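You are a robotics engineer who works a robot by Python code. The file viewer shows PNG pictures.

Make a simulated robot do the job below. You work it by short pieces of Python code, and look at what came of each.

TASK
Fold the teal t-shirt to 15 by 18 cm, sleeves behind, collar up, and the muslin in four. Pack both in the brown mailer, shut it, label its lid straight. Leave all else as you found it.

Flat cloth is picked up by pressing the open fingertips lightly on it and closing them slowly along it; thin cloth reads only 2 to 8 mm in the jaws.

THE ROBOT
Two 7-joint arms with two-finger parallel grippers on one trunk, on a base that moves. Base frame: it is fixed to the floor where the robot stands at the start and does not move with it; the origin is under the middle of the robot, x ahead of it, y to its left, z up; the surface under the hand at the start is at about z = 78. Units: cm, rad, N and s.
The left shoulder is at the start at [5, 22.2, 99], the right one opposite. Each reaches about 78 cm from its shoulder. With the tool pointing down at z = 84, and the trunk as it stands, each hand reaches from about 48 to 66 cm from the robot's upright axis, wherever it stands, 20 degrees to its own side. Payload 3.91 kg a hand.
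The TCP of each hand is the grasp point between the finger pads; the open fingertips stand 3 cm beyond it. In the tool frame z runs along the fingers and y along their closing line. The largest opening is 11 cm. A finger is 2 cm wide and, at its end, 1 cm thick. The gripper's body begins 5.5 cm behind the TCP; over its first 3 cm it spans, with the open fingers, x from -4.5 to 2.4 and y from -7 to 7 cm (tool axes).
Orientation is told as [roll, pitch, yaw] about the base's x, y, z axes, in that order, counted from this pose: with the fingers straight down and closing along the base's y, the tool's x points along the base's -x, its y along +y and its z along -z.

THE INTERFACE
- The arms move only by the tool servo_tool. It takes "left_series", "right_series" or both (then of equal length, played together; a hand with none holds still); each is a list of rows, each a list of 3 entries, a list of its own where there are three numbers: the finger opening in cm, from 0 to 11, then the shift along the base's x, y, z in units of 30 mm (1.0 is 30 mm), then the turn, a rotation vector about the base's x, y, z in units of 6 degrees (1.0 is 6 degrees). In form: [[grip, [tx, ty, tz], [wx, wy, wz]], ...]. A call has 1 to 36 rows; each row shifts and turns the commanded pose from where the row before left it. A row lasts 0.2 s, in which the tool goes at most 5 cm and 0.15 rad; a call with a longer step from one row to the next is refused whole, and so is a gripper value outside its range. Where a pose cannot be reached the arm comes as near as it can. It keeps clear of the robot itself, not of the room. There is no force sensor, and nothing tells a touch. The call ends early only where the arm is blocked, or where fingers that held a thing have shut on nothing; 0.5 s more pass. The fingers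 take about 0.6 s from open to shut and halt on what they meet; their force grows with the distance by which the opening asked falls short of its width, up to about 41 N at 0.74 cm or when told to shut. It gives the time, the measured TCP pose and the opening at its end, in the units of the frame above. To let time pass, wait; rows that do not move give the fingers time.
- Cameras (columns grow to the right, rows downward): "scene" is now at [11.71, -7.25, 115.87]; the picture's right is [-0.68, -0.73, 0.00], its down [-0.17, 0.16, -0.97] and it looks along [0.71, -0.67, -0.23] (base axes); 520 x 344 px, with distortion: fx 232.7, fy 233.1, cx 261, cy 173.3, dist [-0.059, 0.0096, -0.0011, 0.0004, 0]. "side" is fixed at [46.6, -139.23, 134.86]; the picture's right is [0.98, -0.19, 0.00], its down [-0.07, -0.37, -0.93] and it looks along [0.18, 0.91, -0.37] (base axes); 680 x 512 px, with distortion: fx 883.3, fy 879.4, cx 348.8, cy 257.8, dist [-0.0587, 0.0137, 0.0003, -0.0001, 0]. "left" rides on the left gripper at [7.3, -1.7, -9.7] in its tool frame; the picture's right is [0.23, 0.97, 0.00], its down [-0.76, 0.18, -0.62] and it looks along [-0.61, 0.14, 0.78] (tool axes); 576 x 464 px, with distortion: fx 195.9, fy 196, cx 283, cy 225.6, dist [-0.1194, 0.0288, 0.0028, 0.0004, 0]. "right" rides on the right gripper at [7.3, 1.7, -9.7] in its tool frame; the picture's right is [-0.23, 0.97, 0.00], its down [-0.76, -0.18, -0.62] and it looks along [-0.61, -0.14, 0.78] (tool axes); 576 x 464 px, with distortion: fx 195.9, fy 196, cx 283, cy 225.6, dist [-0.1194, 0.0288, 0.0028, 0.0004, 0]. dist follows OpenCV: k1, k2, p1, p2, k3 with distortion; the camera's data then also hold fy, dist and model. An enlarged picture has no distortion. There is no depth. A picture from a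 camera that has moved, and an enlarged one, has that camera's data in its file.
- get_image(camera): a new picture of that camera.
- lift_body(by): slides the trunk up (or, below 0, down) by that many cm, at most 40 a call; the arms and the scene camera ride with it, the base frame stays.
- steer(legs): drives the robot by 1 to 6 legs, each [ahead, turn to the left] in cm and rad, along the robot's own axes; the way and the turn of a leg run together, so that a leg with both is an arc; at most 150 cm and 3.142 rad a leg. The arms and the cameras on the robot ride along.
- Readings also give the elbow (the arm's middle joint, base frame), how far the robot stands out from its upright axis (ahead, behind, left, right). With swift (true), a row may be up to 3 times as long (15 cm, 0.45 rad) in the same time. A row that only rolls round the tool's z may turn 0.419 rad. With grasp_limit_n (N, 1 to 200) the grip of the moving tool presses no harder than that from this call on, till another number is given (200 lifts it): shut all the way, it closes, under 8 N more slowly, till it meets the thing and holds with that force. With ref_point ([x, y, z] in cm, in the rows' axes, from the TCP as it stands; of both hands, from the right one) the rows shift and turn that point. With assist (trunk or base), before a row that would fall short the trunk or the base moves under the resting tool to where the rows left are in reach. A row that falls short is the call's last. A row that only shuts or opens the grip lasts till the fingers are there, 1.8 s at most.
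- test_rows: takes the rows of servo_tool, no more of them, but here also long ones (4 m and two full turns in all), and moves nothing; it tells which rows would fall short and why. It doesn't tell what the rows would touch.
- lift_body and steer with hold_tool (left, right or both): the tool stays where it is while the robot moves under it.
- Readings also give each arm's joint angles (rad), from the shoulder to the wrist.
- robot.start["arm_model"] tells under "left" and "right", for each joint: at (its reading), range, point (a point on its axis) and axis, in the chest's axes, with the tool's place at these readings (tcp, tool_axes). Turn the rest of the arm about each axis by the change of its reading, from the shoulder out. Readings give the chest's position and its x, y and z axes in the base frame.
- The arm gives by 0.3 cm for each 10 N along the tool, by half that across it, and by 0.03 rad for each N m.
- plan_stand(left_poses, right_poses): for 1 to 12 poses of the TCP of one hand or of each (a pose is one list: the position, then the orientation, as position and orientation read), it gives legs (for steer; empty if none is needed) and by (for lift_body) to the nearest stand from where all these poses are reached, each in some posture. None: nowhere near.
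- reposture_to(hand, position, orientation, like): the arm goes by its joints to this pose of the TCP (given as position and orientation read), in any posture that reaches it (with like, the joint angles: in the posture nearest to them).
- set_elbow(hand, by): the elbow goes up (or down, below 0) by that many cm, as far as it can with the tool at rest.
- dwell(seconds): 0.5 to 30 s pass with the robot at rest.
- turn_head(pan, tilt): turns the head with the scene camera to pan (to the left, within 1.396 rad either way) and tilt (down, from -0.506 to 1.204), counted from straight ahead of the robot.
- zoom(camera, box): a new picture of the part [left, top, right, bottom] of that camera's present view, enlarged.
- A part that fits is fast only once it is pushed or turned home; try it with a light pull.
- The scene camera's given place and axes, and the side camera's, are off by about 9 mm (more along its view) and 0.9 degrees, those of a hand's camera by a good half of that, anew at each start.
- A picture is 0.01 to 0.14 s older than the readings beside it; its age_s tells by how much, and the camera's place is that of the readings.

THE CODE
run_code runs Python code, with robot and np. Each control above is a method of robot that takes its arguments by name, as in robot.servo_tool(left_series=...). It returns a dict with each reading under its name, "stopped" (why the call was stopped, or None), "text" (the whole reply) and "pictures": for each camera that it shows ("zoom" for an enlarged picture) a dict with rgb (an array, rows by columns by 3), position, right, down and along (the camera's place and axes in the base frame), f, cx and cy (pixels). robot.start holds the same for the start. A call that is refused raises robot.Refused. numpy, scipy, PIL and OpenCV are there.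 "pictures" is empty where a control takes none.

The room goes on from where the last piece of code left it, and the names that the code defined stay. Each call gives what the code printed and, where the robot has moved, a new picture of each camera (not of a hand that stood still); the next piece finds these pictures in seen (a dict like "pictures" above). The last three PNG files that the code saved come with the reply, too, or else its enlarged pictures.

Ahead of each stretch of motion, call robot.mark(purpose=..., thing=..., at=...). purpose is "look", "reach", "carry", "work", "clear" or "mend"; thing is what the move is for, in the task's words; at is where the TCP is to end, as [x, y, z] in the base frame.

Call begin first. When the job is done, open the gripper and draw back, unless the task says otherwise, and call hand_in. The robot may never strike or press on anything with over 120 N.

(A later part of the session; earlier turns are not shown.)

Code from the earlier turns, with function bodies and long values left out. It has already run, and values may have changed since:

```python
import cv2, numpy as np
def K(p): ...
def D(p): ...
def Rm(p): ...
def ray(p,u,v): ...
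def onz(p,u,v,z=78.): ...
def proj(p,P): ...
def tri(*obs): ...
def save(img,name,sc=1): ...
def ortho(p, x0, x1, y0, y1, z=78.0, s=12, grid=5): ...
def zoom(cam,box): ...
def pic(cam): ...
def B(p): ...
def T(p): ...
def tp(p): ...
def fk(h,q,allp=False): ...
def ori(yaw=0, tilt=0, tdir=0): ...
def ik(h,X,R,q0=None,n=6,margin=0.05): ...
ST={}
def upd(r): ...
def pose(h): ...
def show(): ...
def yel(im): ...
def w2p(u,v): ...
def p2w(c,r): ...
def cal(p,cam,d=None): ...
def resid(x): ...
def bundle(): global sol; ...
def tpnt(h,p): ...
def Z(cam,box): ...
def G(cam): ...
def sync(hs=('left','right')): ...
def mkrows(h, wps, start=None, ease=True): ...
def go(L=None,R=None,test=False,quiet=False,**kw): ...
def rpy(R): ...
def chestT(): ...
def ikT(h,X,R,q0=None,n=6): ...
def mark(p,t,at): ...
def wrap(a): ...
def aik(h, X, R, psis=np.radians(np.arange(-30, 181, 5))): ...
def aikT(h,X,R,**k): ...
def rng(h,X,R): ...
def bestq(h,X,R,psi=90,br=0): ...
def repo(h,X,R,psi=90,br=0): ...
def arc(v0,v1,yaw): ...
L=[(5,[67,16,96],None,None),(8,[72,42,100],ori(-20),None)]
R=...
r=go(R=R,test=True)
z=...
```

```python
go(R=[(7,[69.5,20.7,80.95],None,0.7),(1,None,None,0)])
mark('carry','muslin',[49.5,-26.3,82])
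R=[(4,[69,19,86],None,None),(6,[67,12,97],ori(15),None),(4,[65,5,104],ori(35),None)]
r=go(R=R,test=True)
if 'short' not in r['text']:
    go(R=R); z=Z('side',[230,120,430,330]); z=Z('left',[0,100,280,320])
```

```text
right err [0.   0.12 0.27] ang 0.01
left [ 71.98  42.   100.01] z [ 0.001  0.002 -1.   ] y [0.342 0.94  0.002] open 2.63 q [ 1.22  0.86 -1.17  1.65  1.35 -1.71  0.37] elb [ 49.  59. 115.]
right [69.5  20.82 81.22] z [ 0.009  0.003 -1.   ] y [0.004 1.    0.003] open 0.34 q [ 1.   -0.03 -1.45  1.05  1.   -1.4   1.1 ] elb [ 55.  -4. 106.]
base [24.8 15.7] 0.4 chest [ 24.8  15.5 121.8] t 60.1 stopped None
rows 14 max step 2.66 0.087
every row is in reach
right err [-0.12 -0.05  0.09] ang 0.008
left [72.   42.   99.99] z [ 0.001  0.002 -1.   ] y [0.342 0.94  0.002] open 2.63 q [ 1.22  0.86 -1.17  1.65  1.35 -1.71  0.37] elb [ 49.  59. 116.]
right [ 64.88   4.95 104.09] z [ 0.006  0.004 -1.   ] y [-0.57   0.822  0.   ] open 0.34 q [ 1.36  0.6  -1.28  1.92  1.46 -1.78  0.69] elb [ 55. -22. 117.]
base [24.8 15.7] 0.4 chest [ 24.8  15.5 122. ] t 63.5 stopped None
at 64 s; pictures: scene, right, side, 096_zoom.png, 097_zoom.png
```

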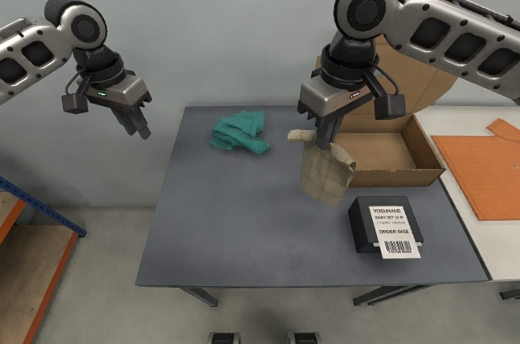

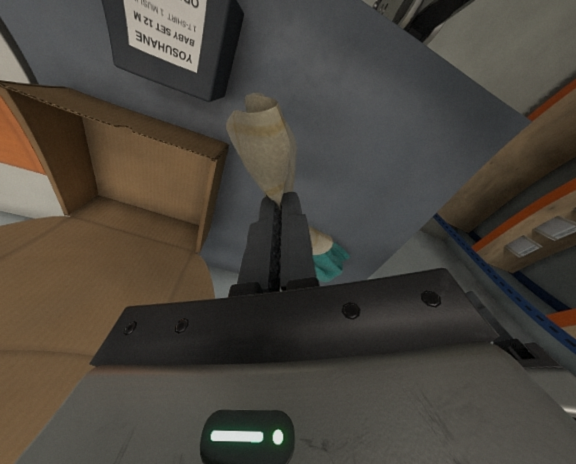

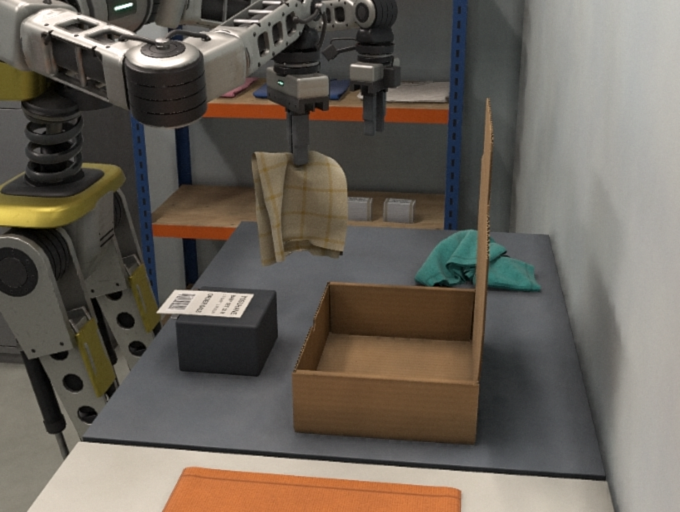

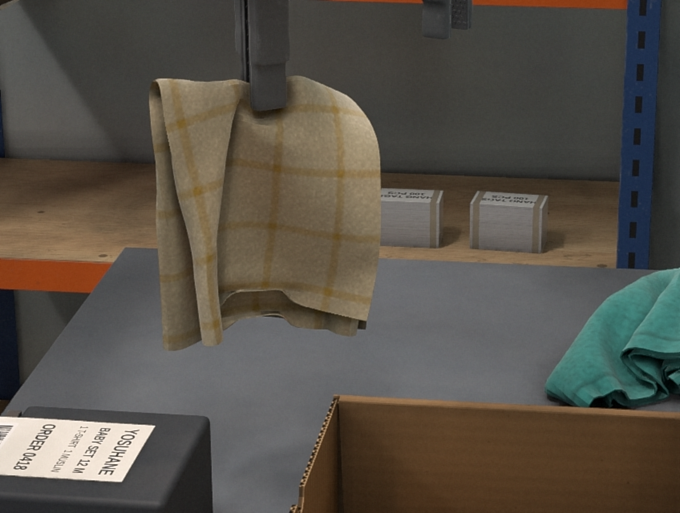

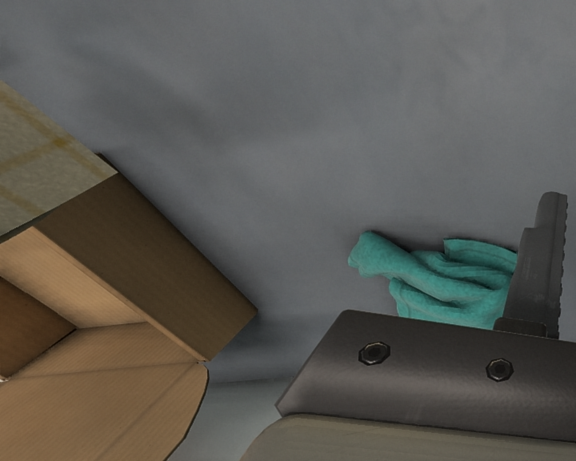

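```python
R=[(4,[65,-4,107],ori(58),None),(5,[65,-20,106.5],ori(85),None),(4,[65,-26.3,102],ori(90),None),(4,[62.5,-26.3,96],ori(90,5,0),None),(6,[55,-26.3,88],ori(90,18,0),None),(6,[48.3,-26.3,82],ori(90,28,0),None)]
r=go(R=R,test=True)
if 'short' not in r['text']:
    go(R=R); z=Z('side',[120,300,340,460]); z=Z('right',[50,100,350,330])
```

```text
rows 29 max step 3.61 0.1
every row is in reach
right err [-0.08  0.    0.08] ang 0.005
left [ 72.01  42.   100.04] z [ 0.001  0.002 -1.   ] y [0.342 0.94  0.002] open 2.63 q [ 1.22  0.86 -1.17  1.65  1.35 -1.71  0.37] elb [ 49.  59. 115.]
right [ 48.22 -26.3   82.08] z [ 0.47   0.001 -0.883] y [-0.883  0.005 -0.47 ] open 0.34 q [ 1.01  1.74 -2.13  2.14 -0.08 -0.42 -0.  ] elb [ 27. -36. 123.]
base [24.8 15.7] 0.4 chest [ 24.8  15.5 121.9] t 72.8 stopped None
at 73 s; pictures: scene, right, side, 101_zoom.png, 102_zoom.png
```

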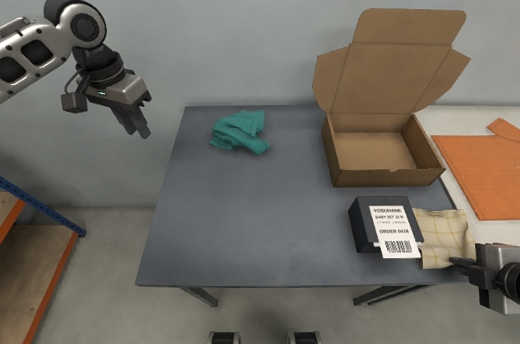

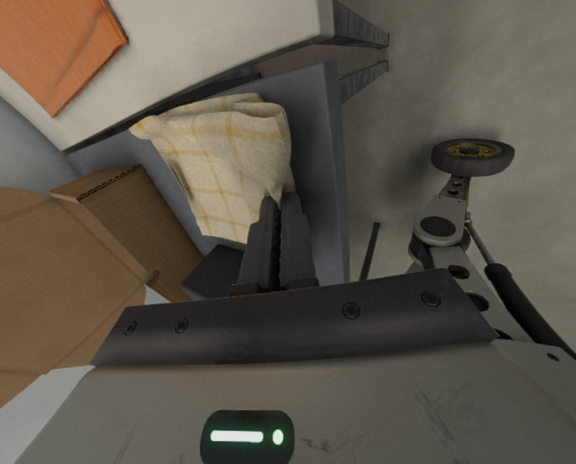

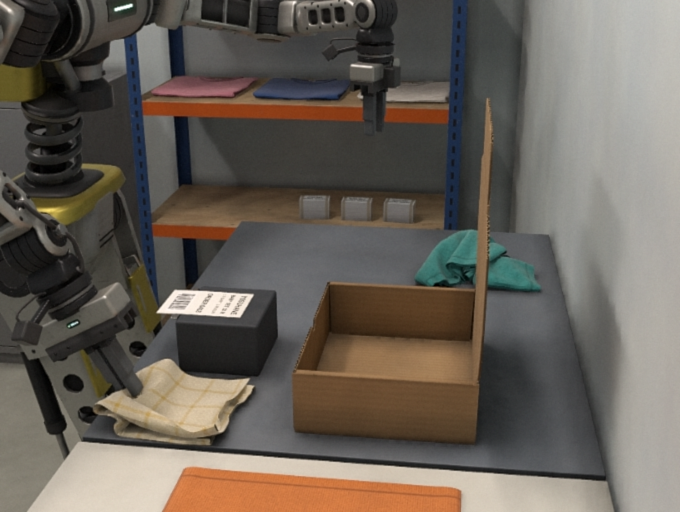

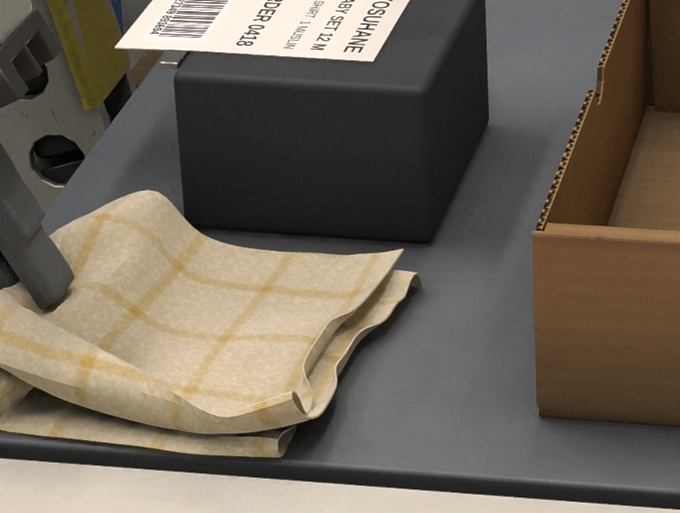

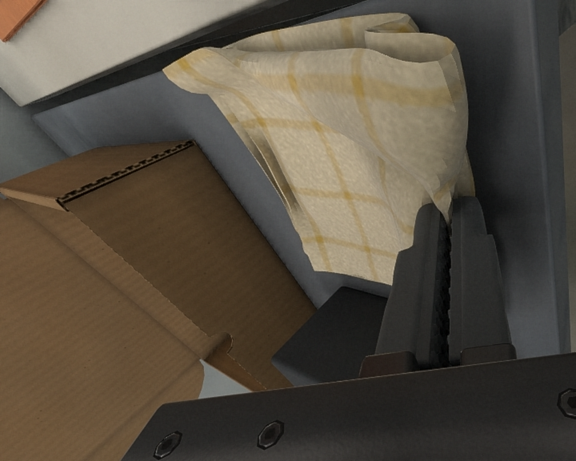

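```python
mark('clear','muslin',[58,-15,98])
R=[(3,[47.6,-26.3,82.2],None,3.0),(4,[46.5,-26.3,87],ori(90,18,0),None),(7,[58,-15,98],ori(60),None)]
r=go(R=R,test=True)
if 'short' not in r['text']:
    go(R=R); z=Z('side',[90,330,290,460]); z=Z('scene',[390,190,500,290])
```

```text
rows 14 max step 4.15 0.087
every row is in reach
right err [-0.09  0.    0.07] ang 0.01
left [ 71.99  41.98 100.01] z [ 0.001  0.002 -1.   ] y [0.342 0.94  0.002] open 2.63 q [ 1.22  0.86 -1.17  1.65  1.35 -1.71  0.37] elb [ 49.  59. 115.]
right [ 57.91 -15.    98.07] z [ 0.008  0.006 -1.   ] y [-0.866  0.5   -0.004] open 3.04 q [ 0.91  1.35 -1.03  2.22  1.39 -1.56 -0.21] elb [ 37. -35. 118.]
base [24.8 15.7] 0.4 chest [ 24.8  15.5 121.9] t 76.1 stopped None
at 76 s; pictures: scene, right, side, 106_zoom.png, 107_zoom.png
```

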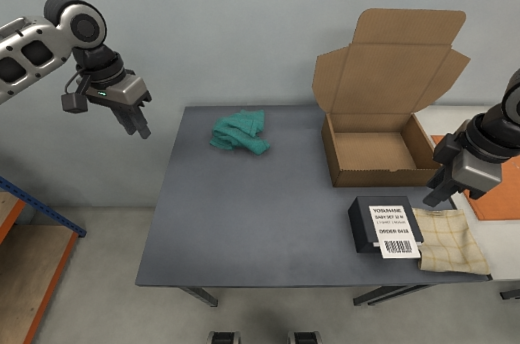

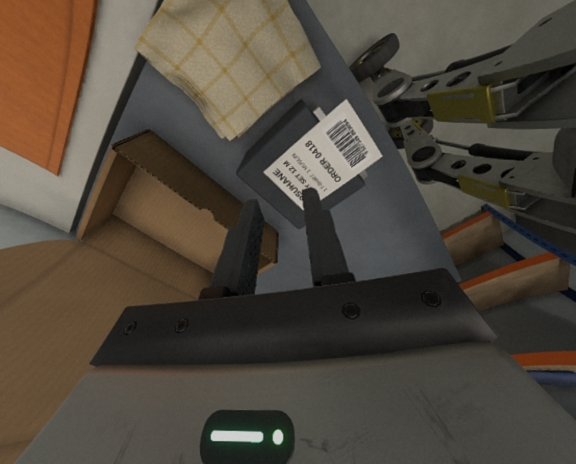

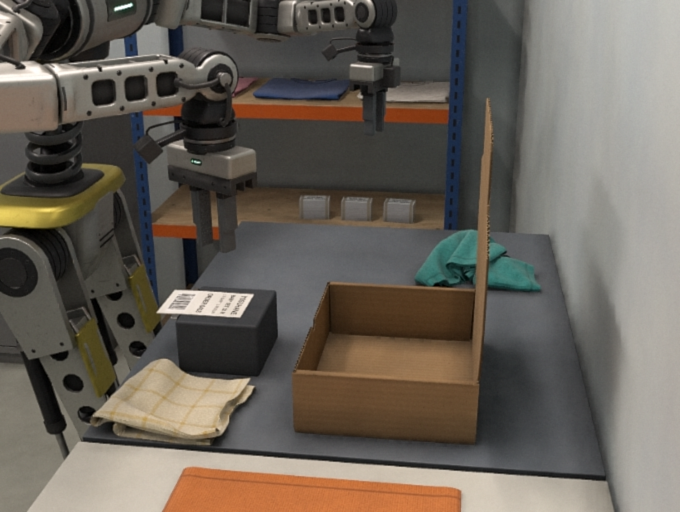

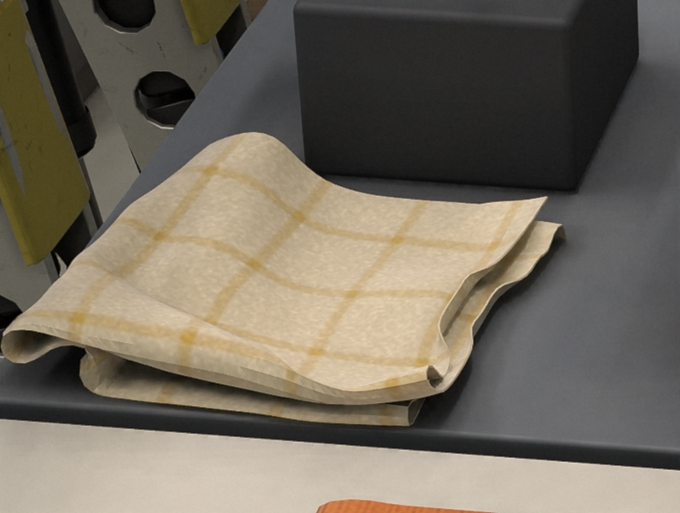

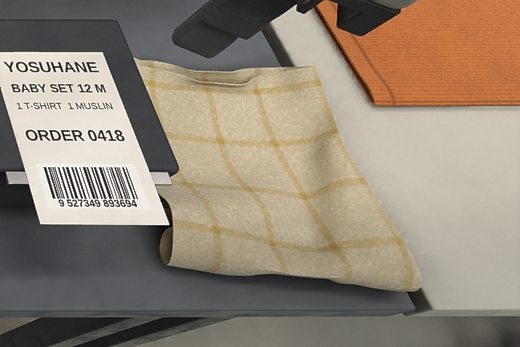

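```python
za=Z('scene',[228,108,278,158]); save(za['rgb'],'a.png',2)
zb=Z('side',[405,222,500,300]); save(zb['rgb'],'b.png',1.5)
zc=Z('left',[150,190,260,280]); save(zc['rgb'],'c.png',1.6)
print(za['rgb'].shape,zb['rgb'].shape,zc['rgb'].shape)
```

```text
(347, 520, 3) (513, 680, 3) (461, 576, 3)
at 76 s; pictures: a.png, b.png, c.png
```

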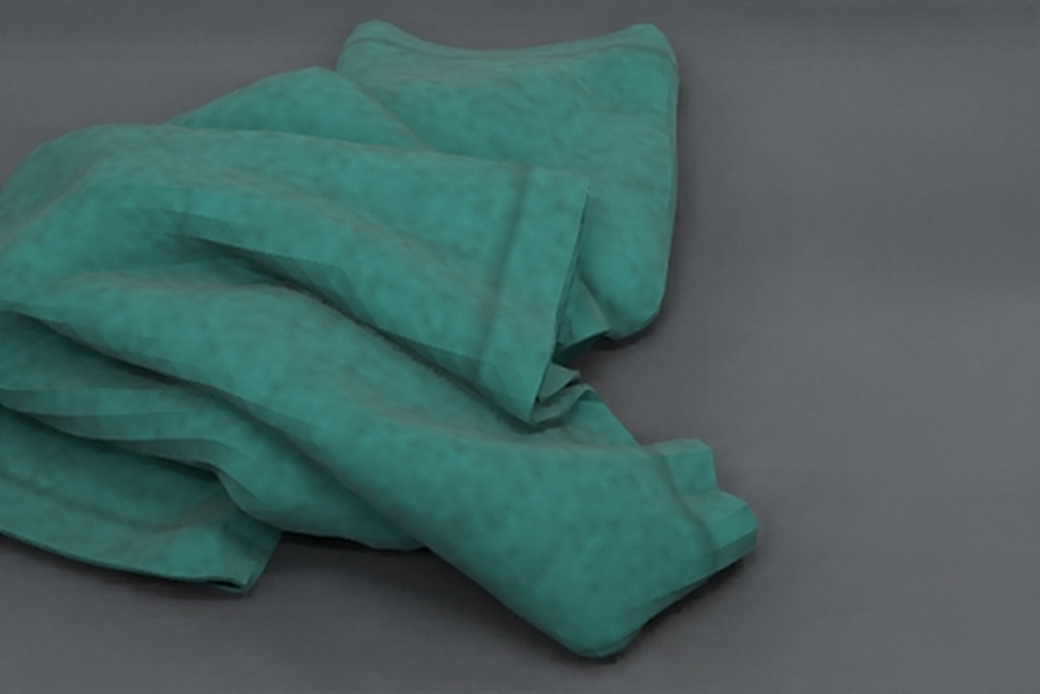

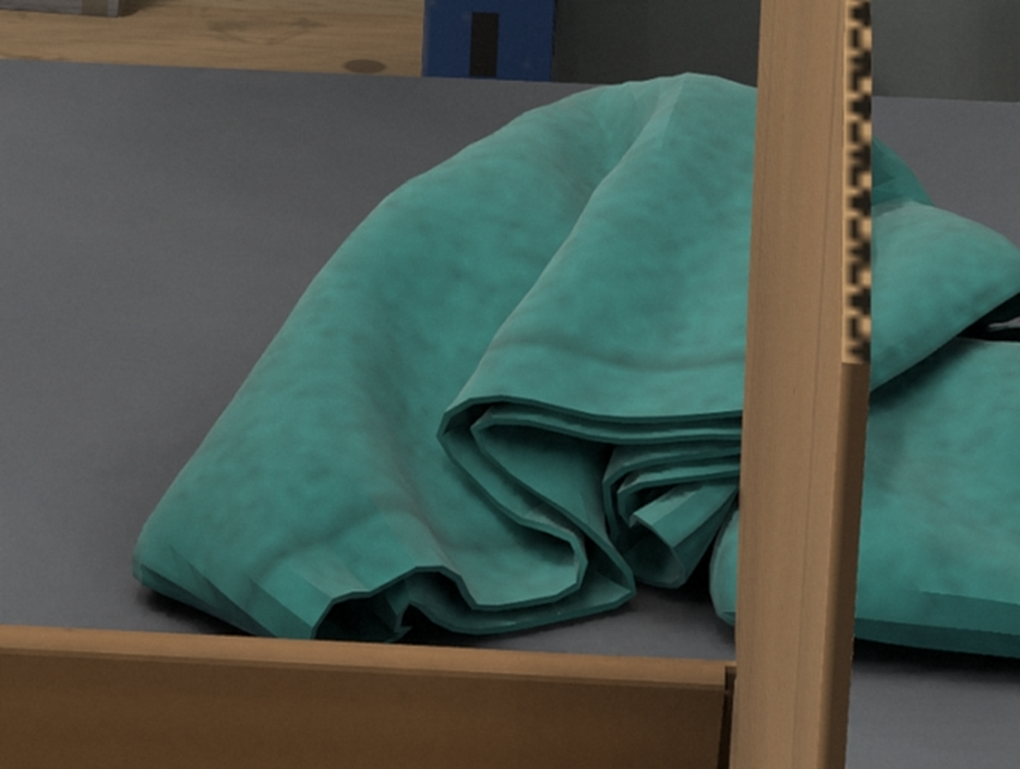

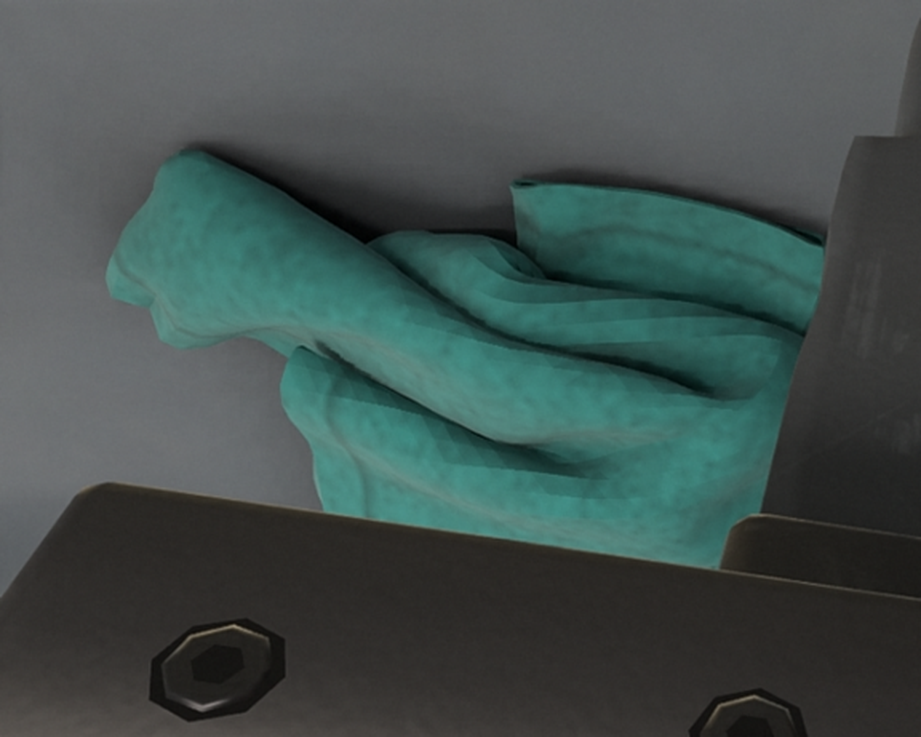

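```python
for n,a,b in(('flap',(530,420),(440,432)),('bump',(705,440),(440,568)),('end',(757,520),(322,605)),('tip',(595,650),(135,565)),('inner',(590,392),(633,592))):
    print(n,tri((za,a[0]/2,a[1]/2),(zb,b[0]/1.5,b[1]/1.5)))
def tcp(tip,R): return np.array(tip,float)-3*R[:,2]
Rg=ori(15,30,15)
R=[(8,[70,5,96],ori(25,15,15),4.5),(6,tcp([84.0,15,83],Rg),Rg,None),(3,tcp([85.0,15.2,78.3],Rg),None,None)]
r=go(R=R,test=True)
```

```text
flap (array([86.22, 18.53, 80.31]), [0.08, 0.08])
bump (array([86.39, 14.67, 79.48]), [0.06, 0.06])
end (array([84.45, 13.56, 79.12]), [0.15, 0.15])
tip (array([81.29, 17.06, 78.29]), [0.03, 0.03])
inner (array([89.48, 17.32, 78.  ]), [0.18, 0.18])
rows 17 max step 3.83 0.083
every row is in reach
at 76 s; pictures: scene, side
```

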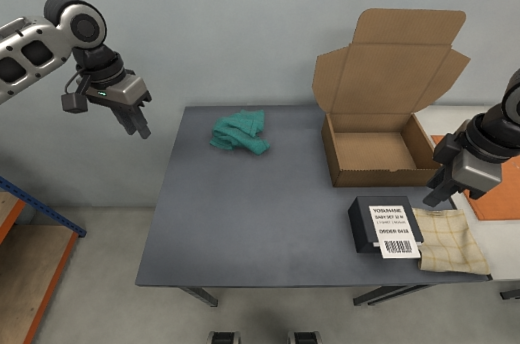

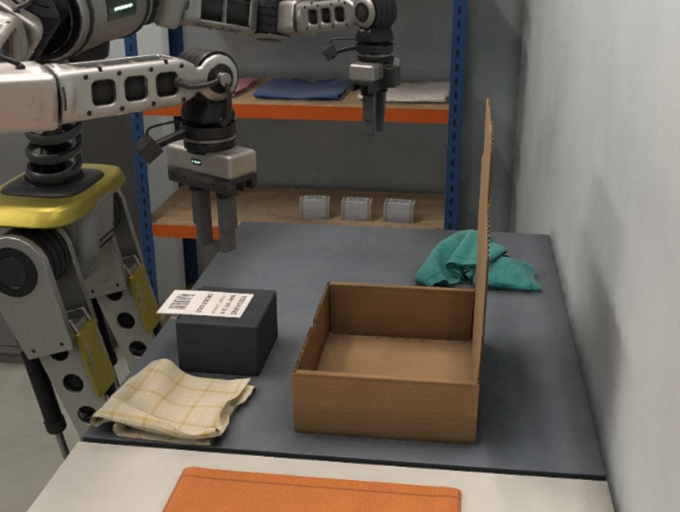

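```python
mark('reach','teal t-shirt',tcp([85,15,78.4],Rg))
R=[(8,[70,4,95],ori(25,15,15),4.5),(6,tcp([82.5,13.5,82.5],Rg),Rg,None)]
go(R=R); zr=Z('right',[200,120,400,290]); save(zr['rgb'],'a.png',1.6)
```

```text
right err [-0.05 -0.    0.09] ang 0.006
left [ 72.01  41.99 100.01] z [ 0.001  0.002 -1.   ] y [0.342 0.94  0.002] open 2.63 q [ 1.22  0.86 -1.17  1.65  1.35 -1.71  0.37] elb [ 49.  59. 115.]
right [81.   13.11 85.19] z [ 0.488  0.129 -0.863] y [-0.258  0.966 -0.002] open 4.54 q [ 0.92  0.24 -1.25  1.26  0.56 -1.11  0.78] elb [ 54. -12. 105.]
base [24.8 15.7] 0.4 chest [ 24.8  15.5 121.9] t 79.4 stopped None
at 79 s; pictures: scene, right, side, a.png
```

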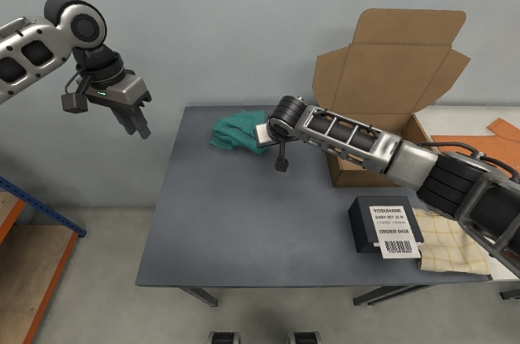

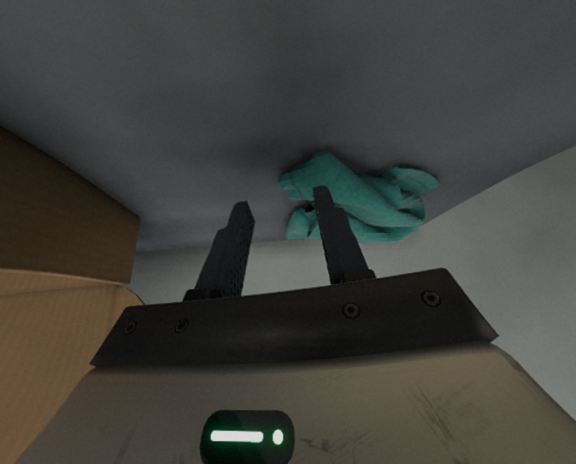

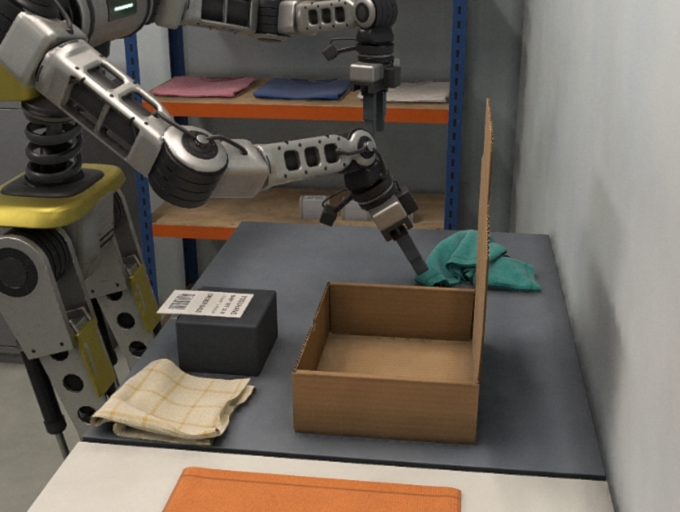

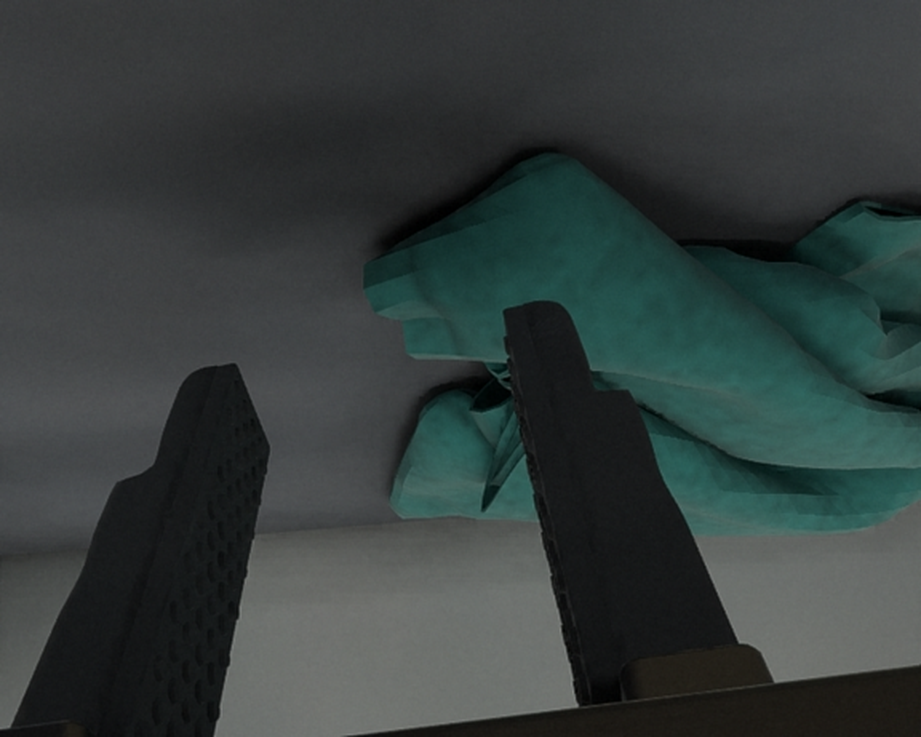

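```python
zd=Z('side',[470,232,550,296]); save(zd['rgb'],'a.png',1.5)
ze=Z('right',[275,185,345,250]); im=np.clip(ze['rgb'].astype(float)*1.8,0,255); save(im,'b.png',1.5)
X,e=tri((za,587/2,180/2),(zr,487/1.6,510/1.6)); print(X,e,proj(zd,X)*1.5,proj(ze,X)*1.5)
```

```text
[91.87 17.31 82.04] [0.02, 0.02] [[151.17493742 345.86517419]] [[411.69593227 552.7507721 ]]
at 79 s; pictures: a.png, b.png
```

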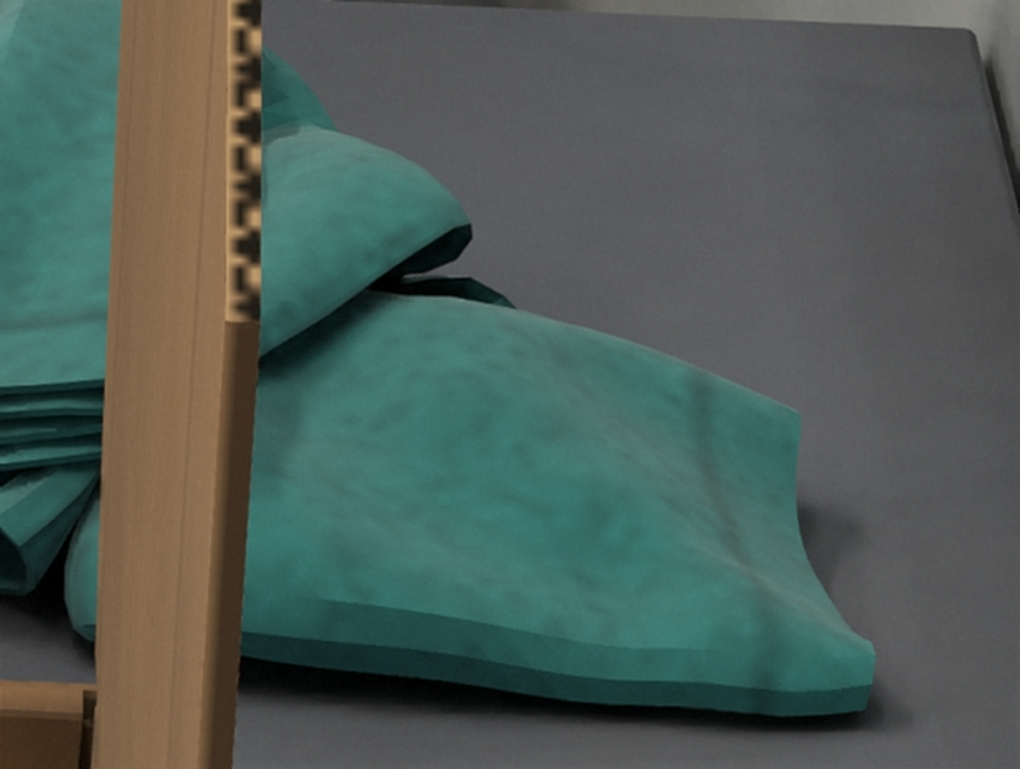

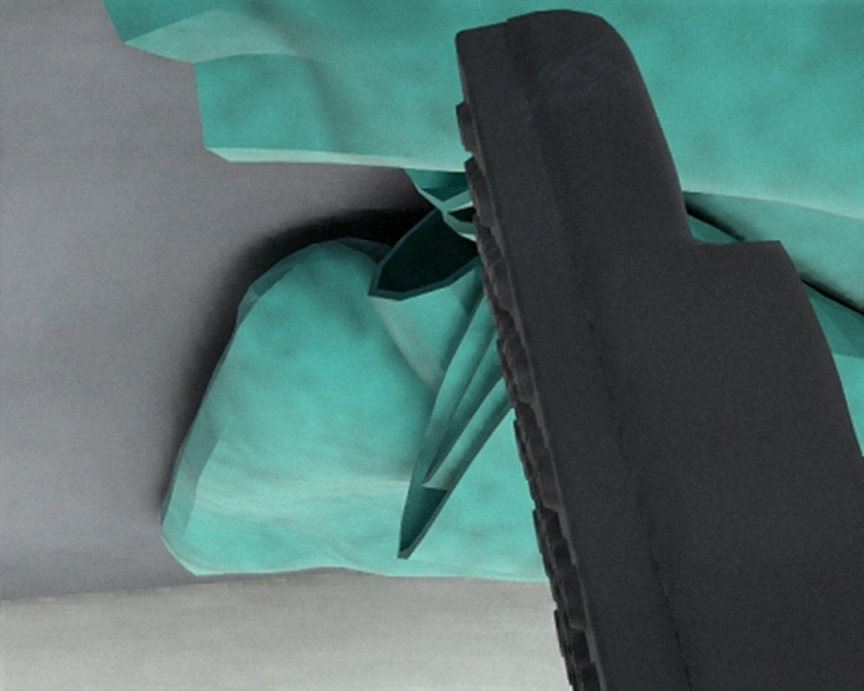

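```python
go(R=[(4,tcp([84.9,14.9,80.6],Rg),None,None),(4,tcp([85.1,14.95,78.55],Rg),None,None)])
ze=Z('right',[220,130,360,270]); save(np.clip(ze['rgb'].astype(float)*1.6,0,255),'b.png',1.3)
```

```text
right err [-0.02 -0.02  0.22] ang 0.005
left [ 71.99  41.99 100.02] z [ 0.001  0.002 -1.   ] y [0.342 0.94  0.002] open 2.63 q [ 1.22  0.86 -1.17  1.65  1.35 -1.71  0.37] elb [ 49.  59. 115.]
right [83.64 14.54 81.37] z [ 0.487  0.131 -0.863] y [-0.259  0.966  0.   ] open 4.52 q [ 0.92  0.09 -1.24  0.95  0.57 -0.95  0.69] elb [ 54.  -7. 104.]
base [24.8 15.7] 0.4 chest [ 24.8  15.5 121.9] t 81.3 stopped None
at 81 s; pictures: scene, right, side, b.png
```

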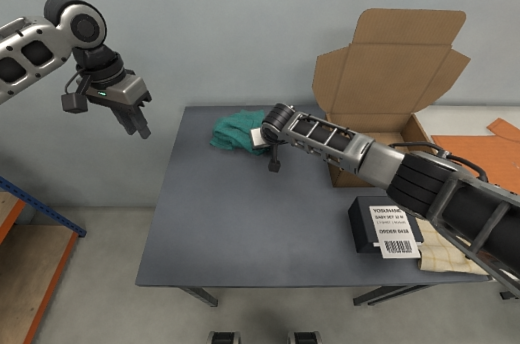

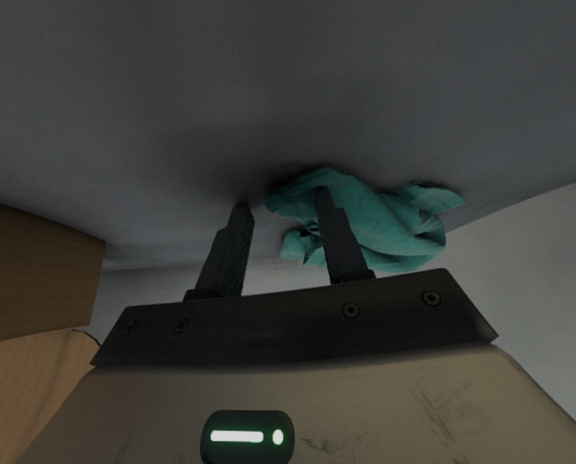

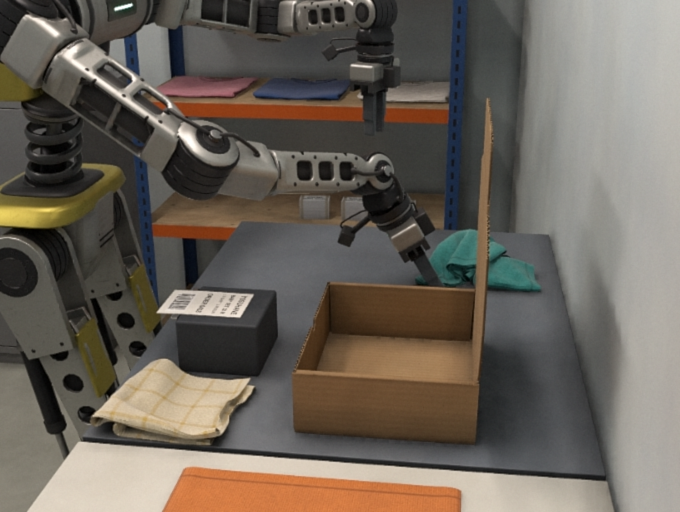

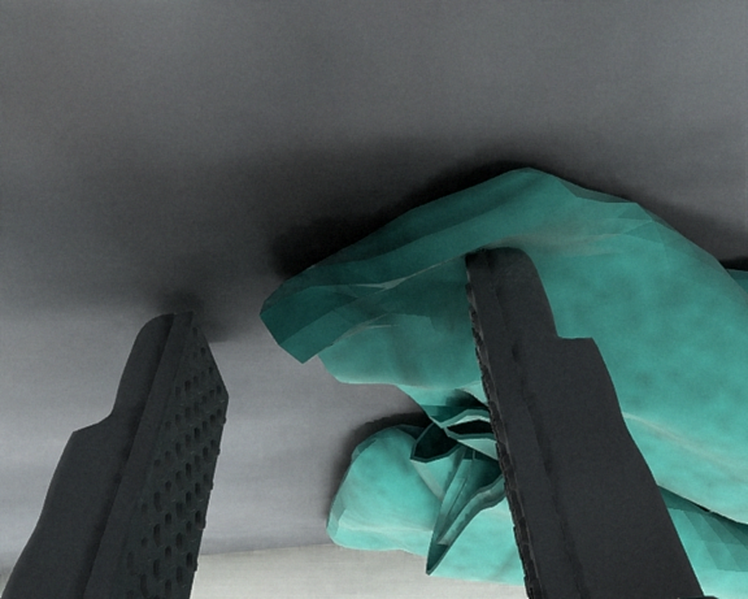

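```python
go(R=[(8,tcp([84.75,16.3,78.5],Rg),None,0.9),(1,None,None,0)])
mark('carry','teal t-shirt',[68,10,127])
Rh=ori(25,60,25)
R=[(5,tcp([83,16,87],Rg),None,None),(8,[76,14,108],ori(20,42,20),None),(8,tcp([70,12,127],Rh),Rh,None)]
r=go(R=R,test=True)
if 'short' not in r['text'] and ST['right_opening']>.15:
    go(R=R); upd(robot.turn_head(pan=0.0,tilt=0.7))
```

```text
right err [-0.05  0.06  0.27] ang 0.01
left [ 71.99  41.99 100.  ] z [ 0.001  0.002 -1.   ] y [0.342 0.94  0.002] open 2.63 q [ 1.22  0.86 -1.17  1.65  1.35 -1.71  0.37] elb [ 49.  59. 115.]
right [83.25 15.98 81.37] z [ 0.491  0.127 -0.862] y [-0.257  0.966 -0.004] open 0.32 q [ 0.92  0.05 -1.25  0.93  0.54 -0.96  0.72] elb [ 54.  -6. 104.]
base [24.8 15.7] 0.4 chest [ 24.8  15.5 121.9] t 84.2 stopped None
rows 21 max step 2.97 0.041
every row is in reach
right err [-0.15 -0.02  0.08] ang 0.006
left [72.01 42.   99.99] z [ 0.001  0.002 -1.   ] y [0.342 0.94  0.002] open 2.63 q [ 1.22  0.86 -1.17  1.65  1.35 -1.71  0.37] elb [ 49.  59. 116.]
right [ 67.5   10.88 128.58] z [ 0.788  0.363 -0.497] y [-0.418  0.908 -0.   ] open 0.32 q [ 1.45  0.45 -0.78  2.22  0.91 -1.78  0.94] elb [ 57. -18. 120.]
base [24.8 15.7] 0.4 chest [ 24.8  15.5 122. ] t 88.8 stopped None
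at 90 s; pictures: scene, right, side
```

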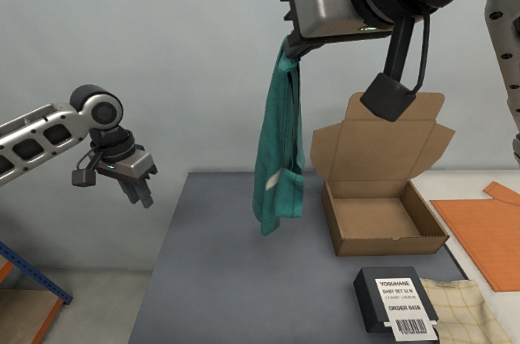

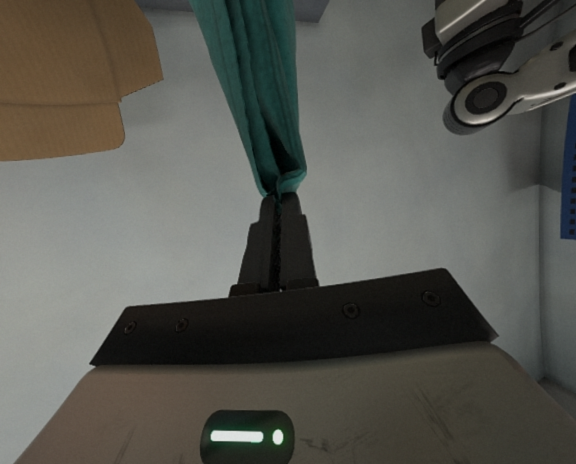

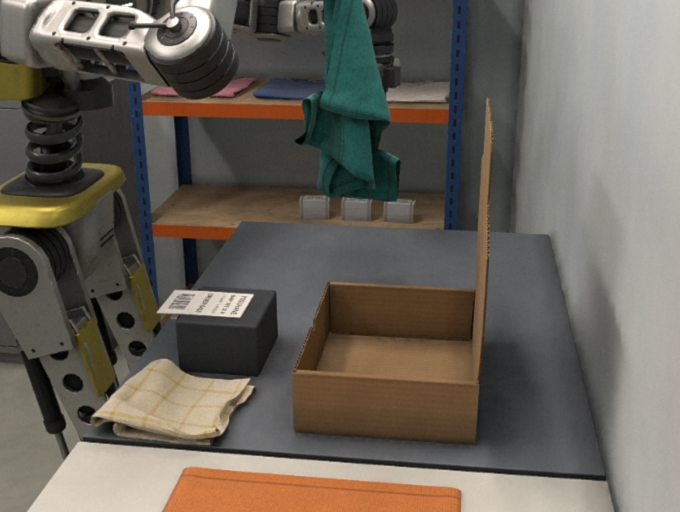

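```python
def crop(p,name,sc=1.5,gain=1.3,thr=True):
    im=np.clip(p['rgb'].astype(float)*gain,0,255); save(im,name,sc)
za=Z('scene',[200,125,370,240]); crop(za,'a.png',2)
zb=Z('side',[230,0,500,210]); crop(zb,'b.png',1.6)
zc=Z('scene',[200,20,370,135]); crop(zc,'c.png',2)
```

```text
at 94 s; pictures: a.png, b.png, c.png
```

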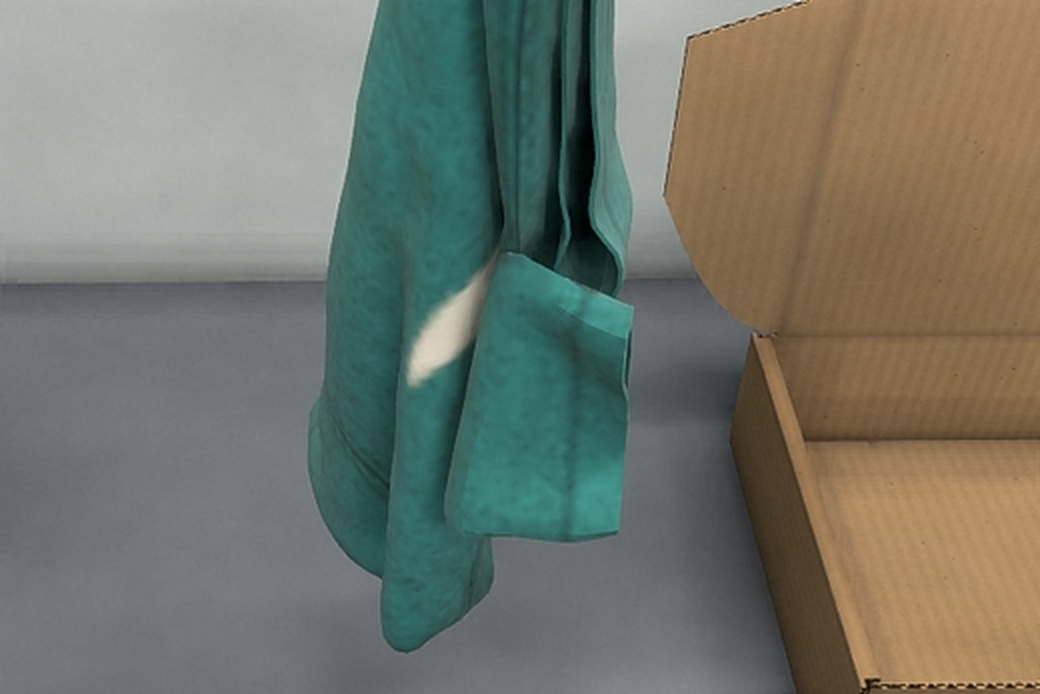

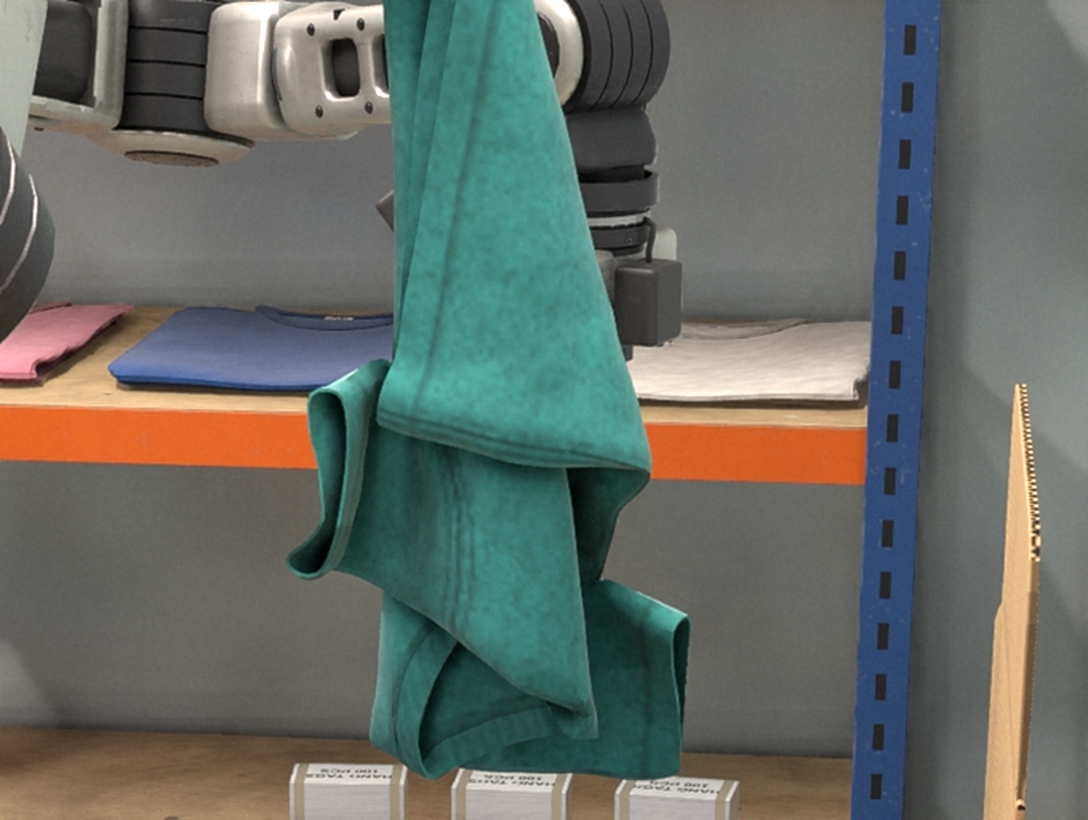

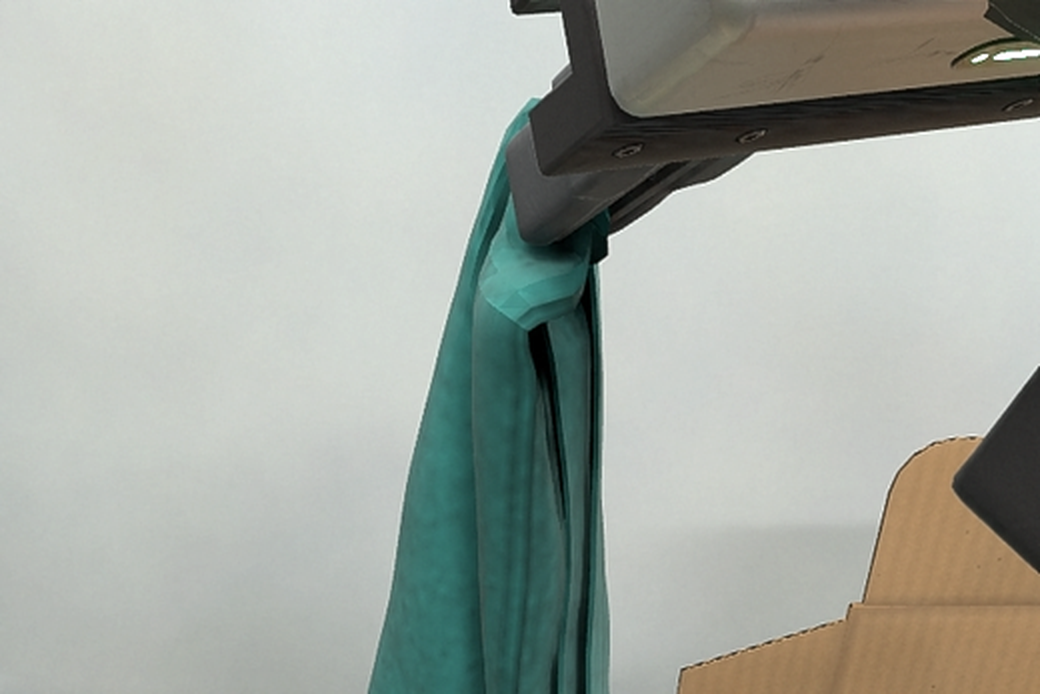

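```python
def epi(p,u,v,q,rng=(20,200)):
    d=ray(p,u,v); ts=np.linspace(*rng,400); return p['position']+ts[:,None]*d
za=Z('scene',[250,130,340,225]); zb=Z('side',[290,70,420,170])
ia=np.clip(cv2.resize(za['rgb'],None,fx=2,fy=2,interpolation=cv2.INTER_CUBIC)*1.3,0,255).astype(np.uint8).copy()
crop(zb,'b.png',1.5)
zb0=Z('side',[230,0,500,210])
for n,(u,v) in dict(corner=(380,420),cufftop=(312,395),cuffbot=(290,562),armp=(380,362),seam=(650,470)).items():
    P=epi(zb0,u/1.6,v/1.6,za,(130,160)); uv=proj(za,P)*2
    for i in range(0,400,1):
        if abs(P[i,1]-round(P[i,1]))<.04 and 4<P[i,1]<16:
            cv2.circle(ia,tuple(int(x) for x in uv[i]),2,(255,0,0),-1)
            if round(P[i,1])%4==0: cv2.putText(ia,'%s%d'%(n[:5],round(P[i,1])),tuple(int(x) for x in uv[i]),0,.45,(255,255,0),1); print(n,P[i].round(1))
save(ia,'a.png'); crop(G('left'),'c.png',1.5)
```

```text
corner [ 67.2  12.  107.8]
cufftop [ 64.6  12.  108.7]
cufftop [ 63.9  16.  107.9]
cuffbot [ 64.4   8.  103.1]
cuffbot [ 63.6  12.  102.1]
armp [ 67.3  12.  110. ]
seam [ 77.7  12.  106.1]
seam [ 77.4  16.  105.2]
at 94 s; pictures: b.png, a.png, c.png
```

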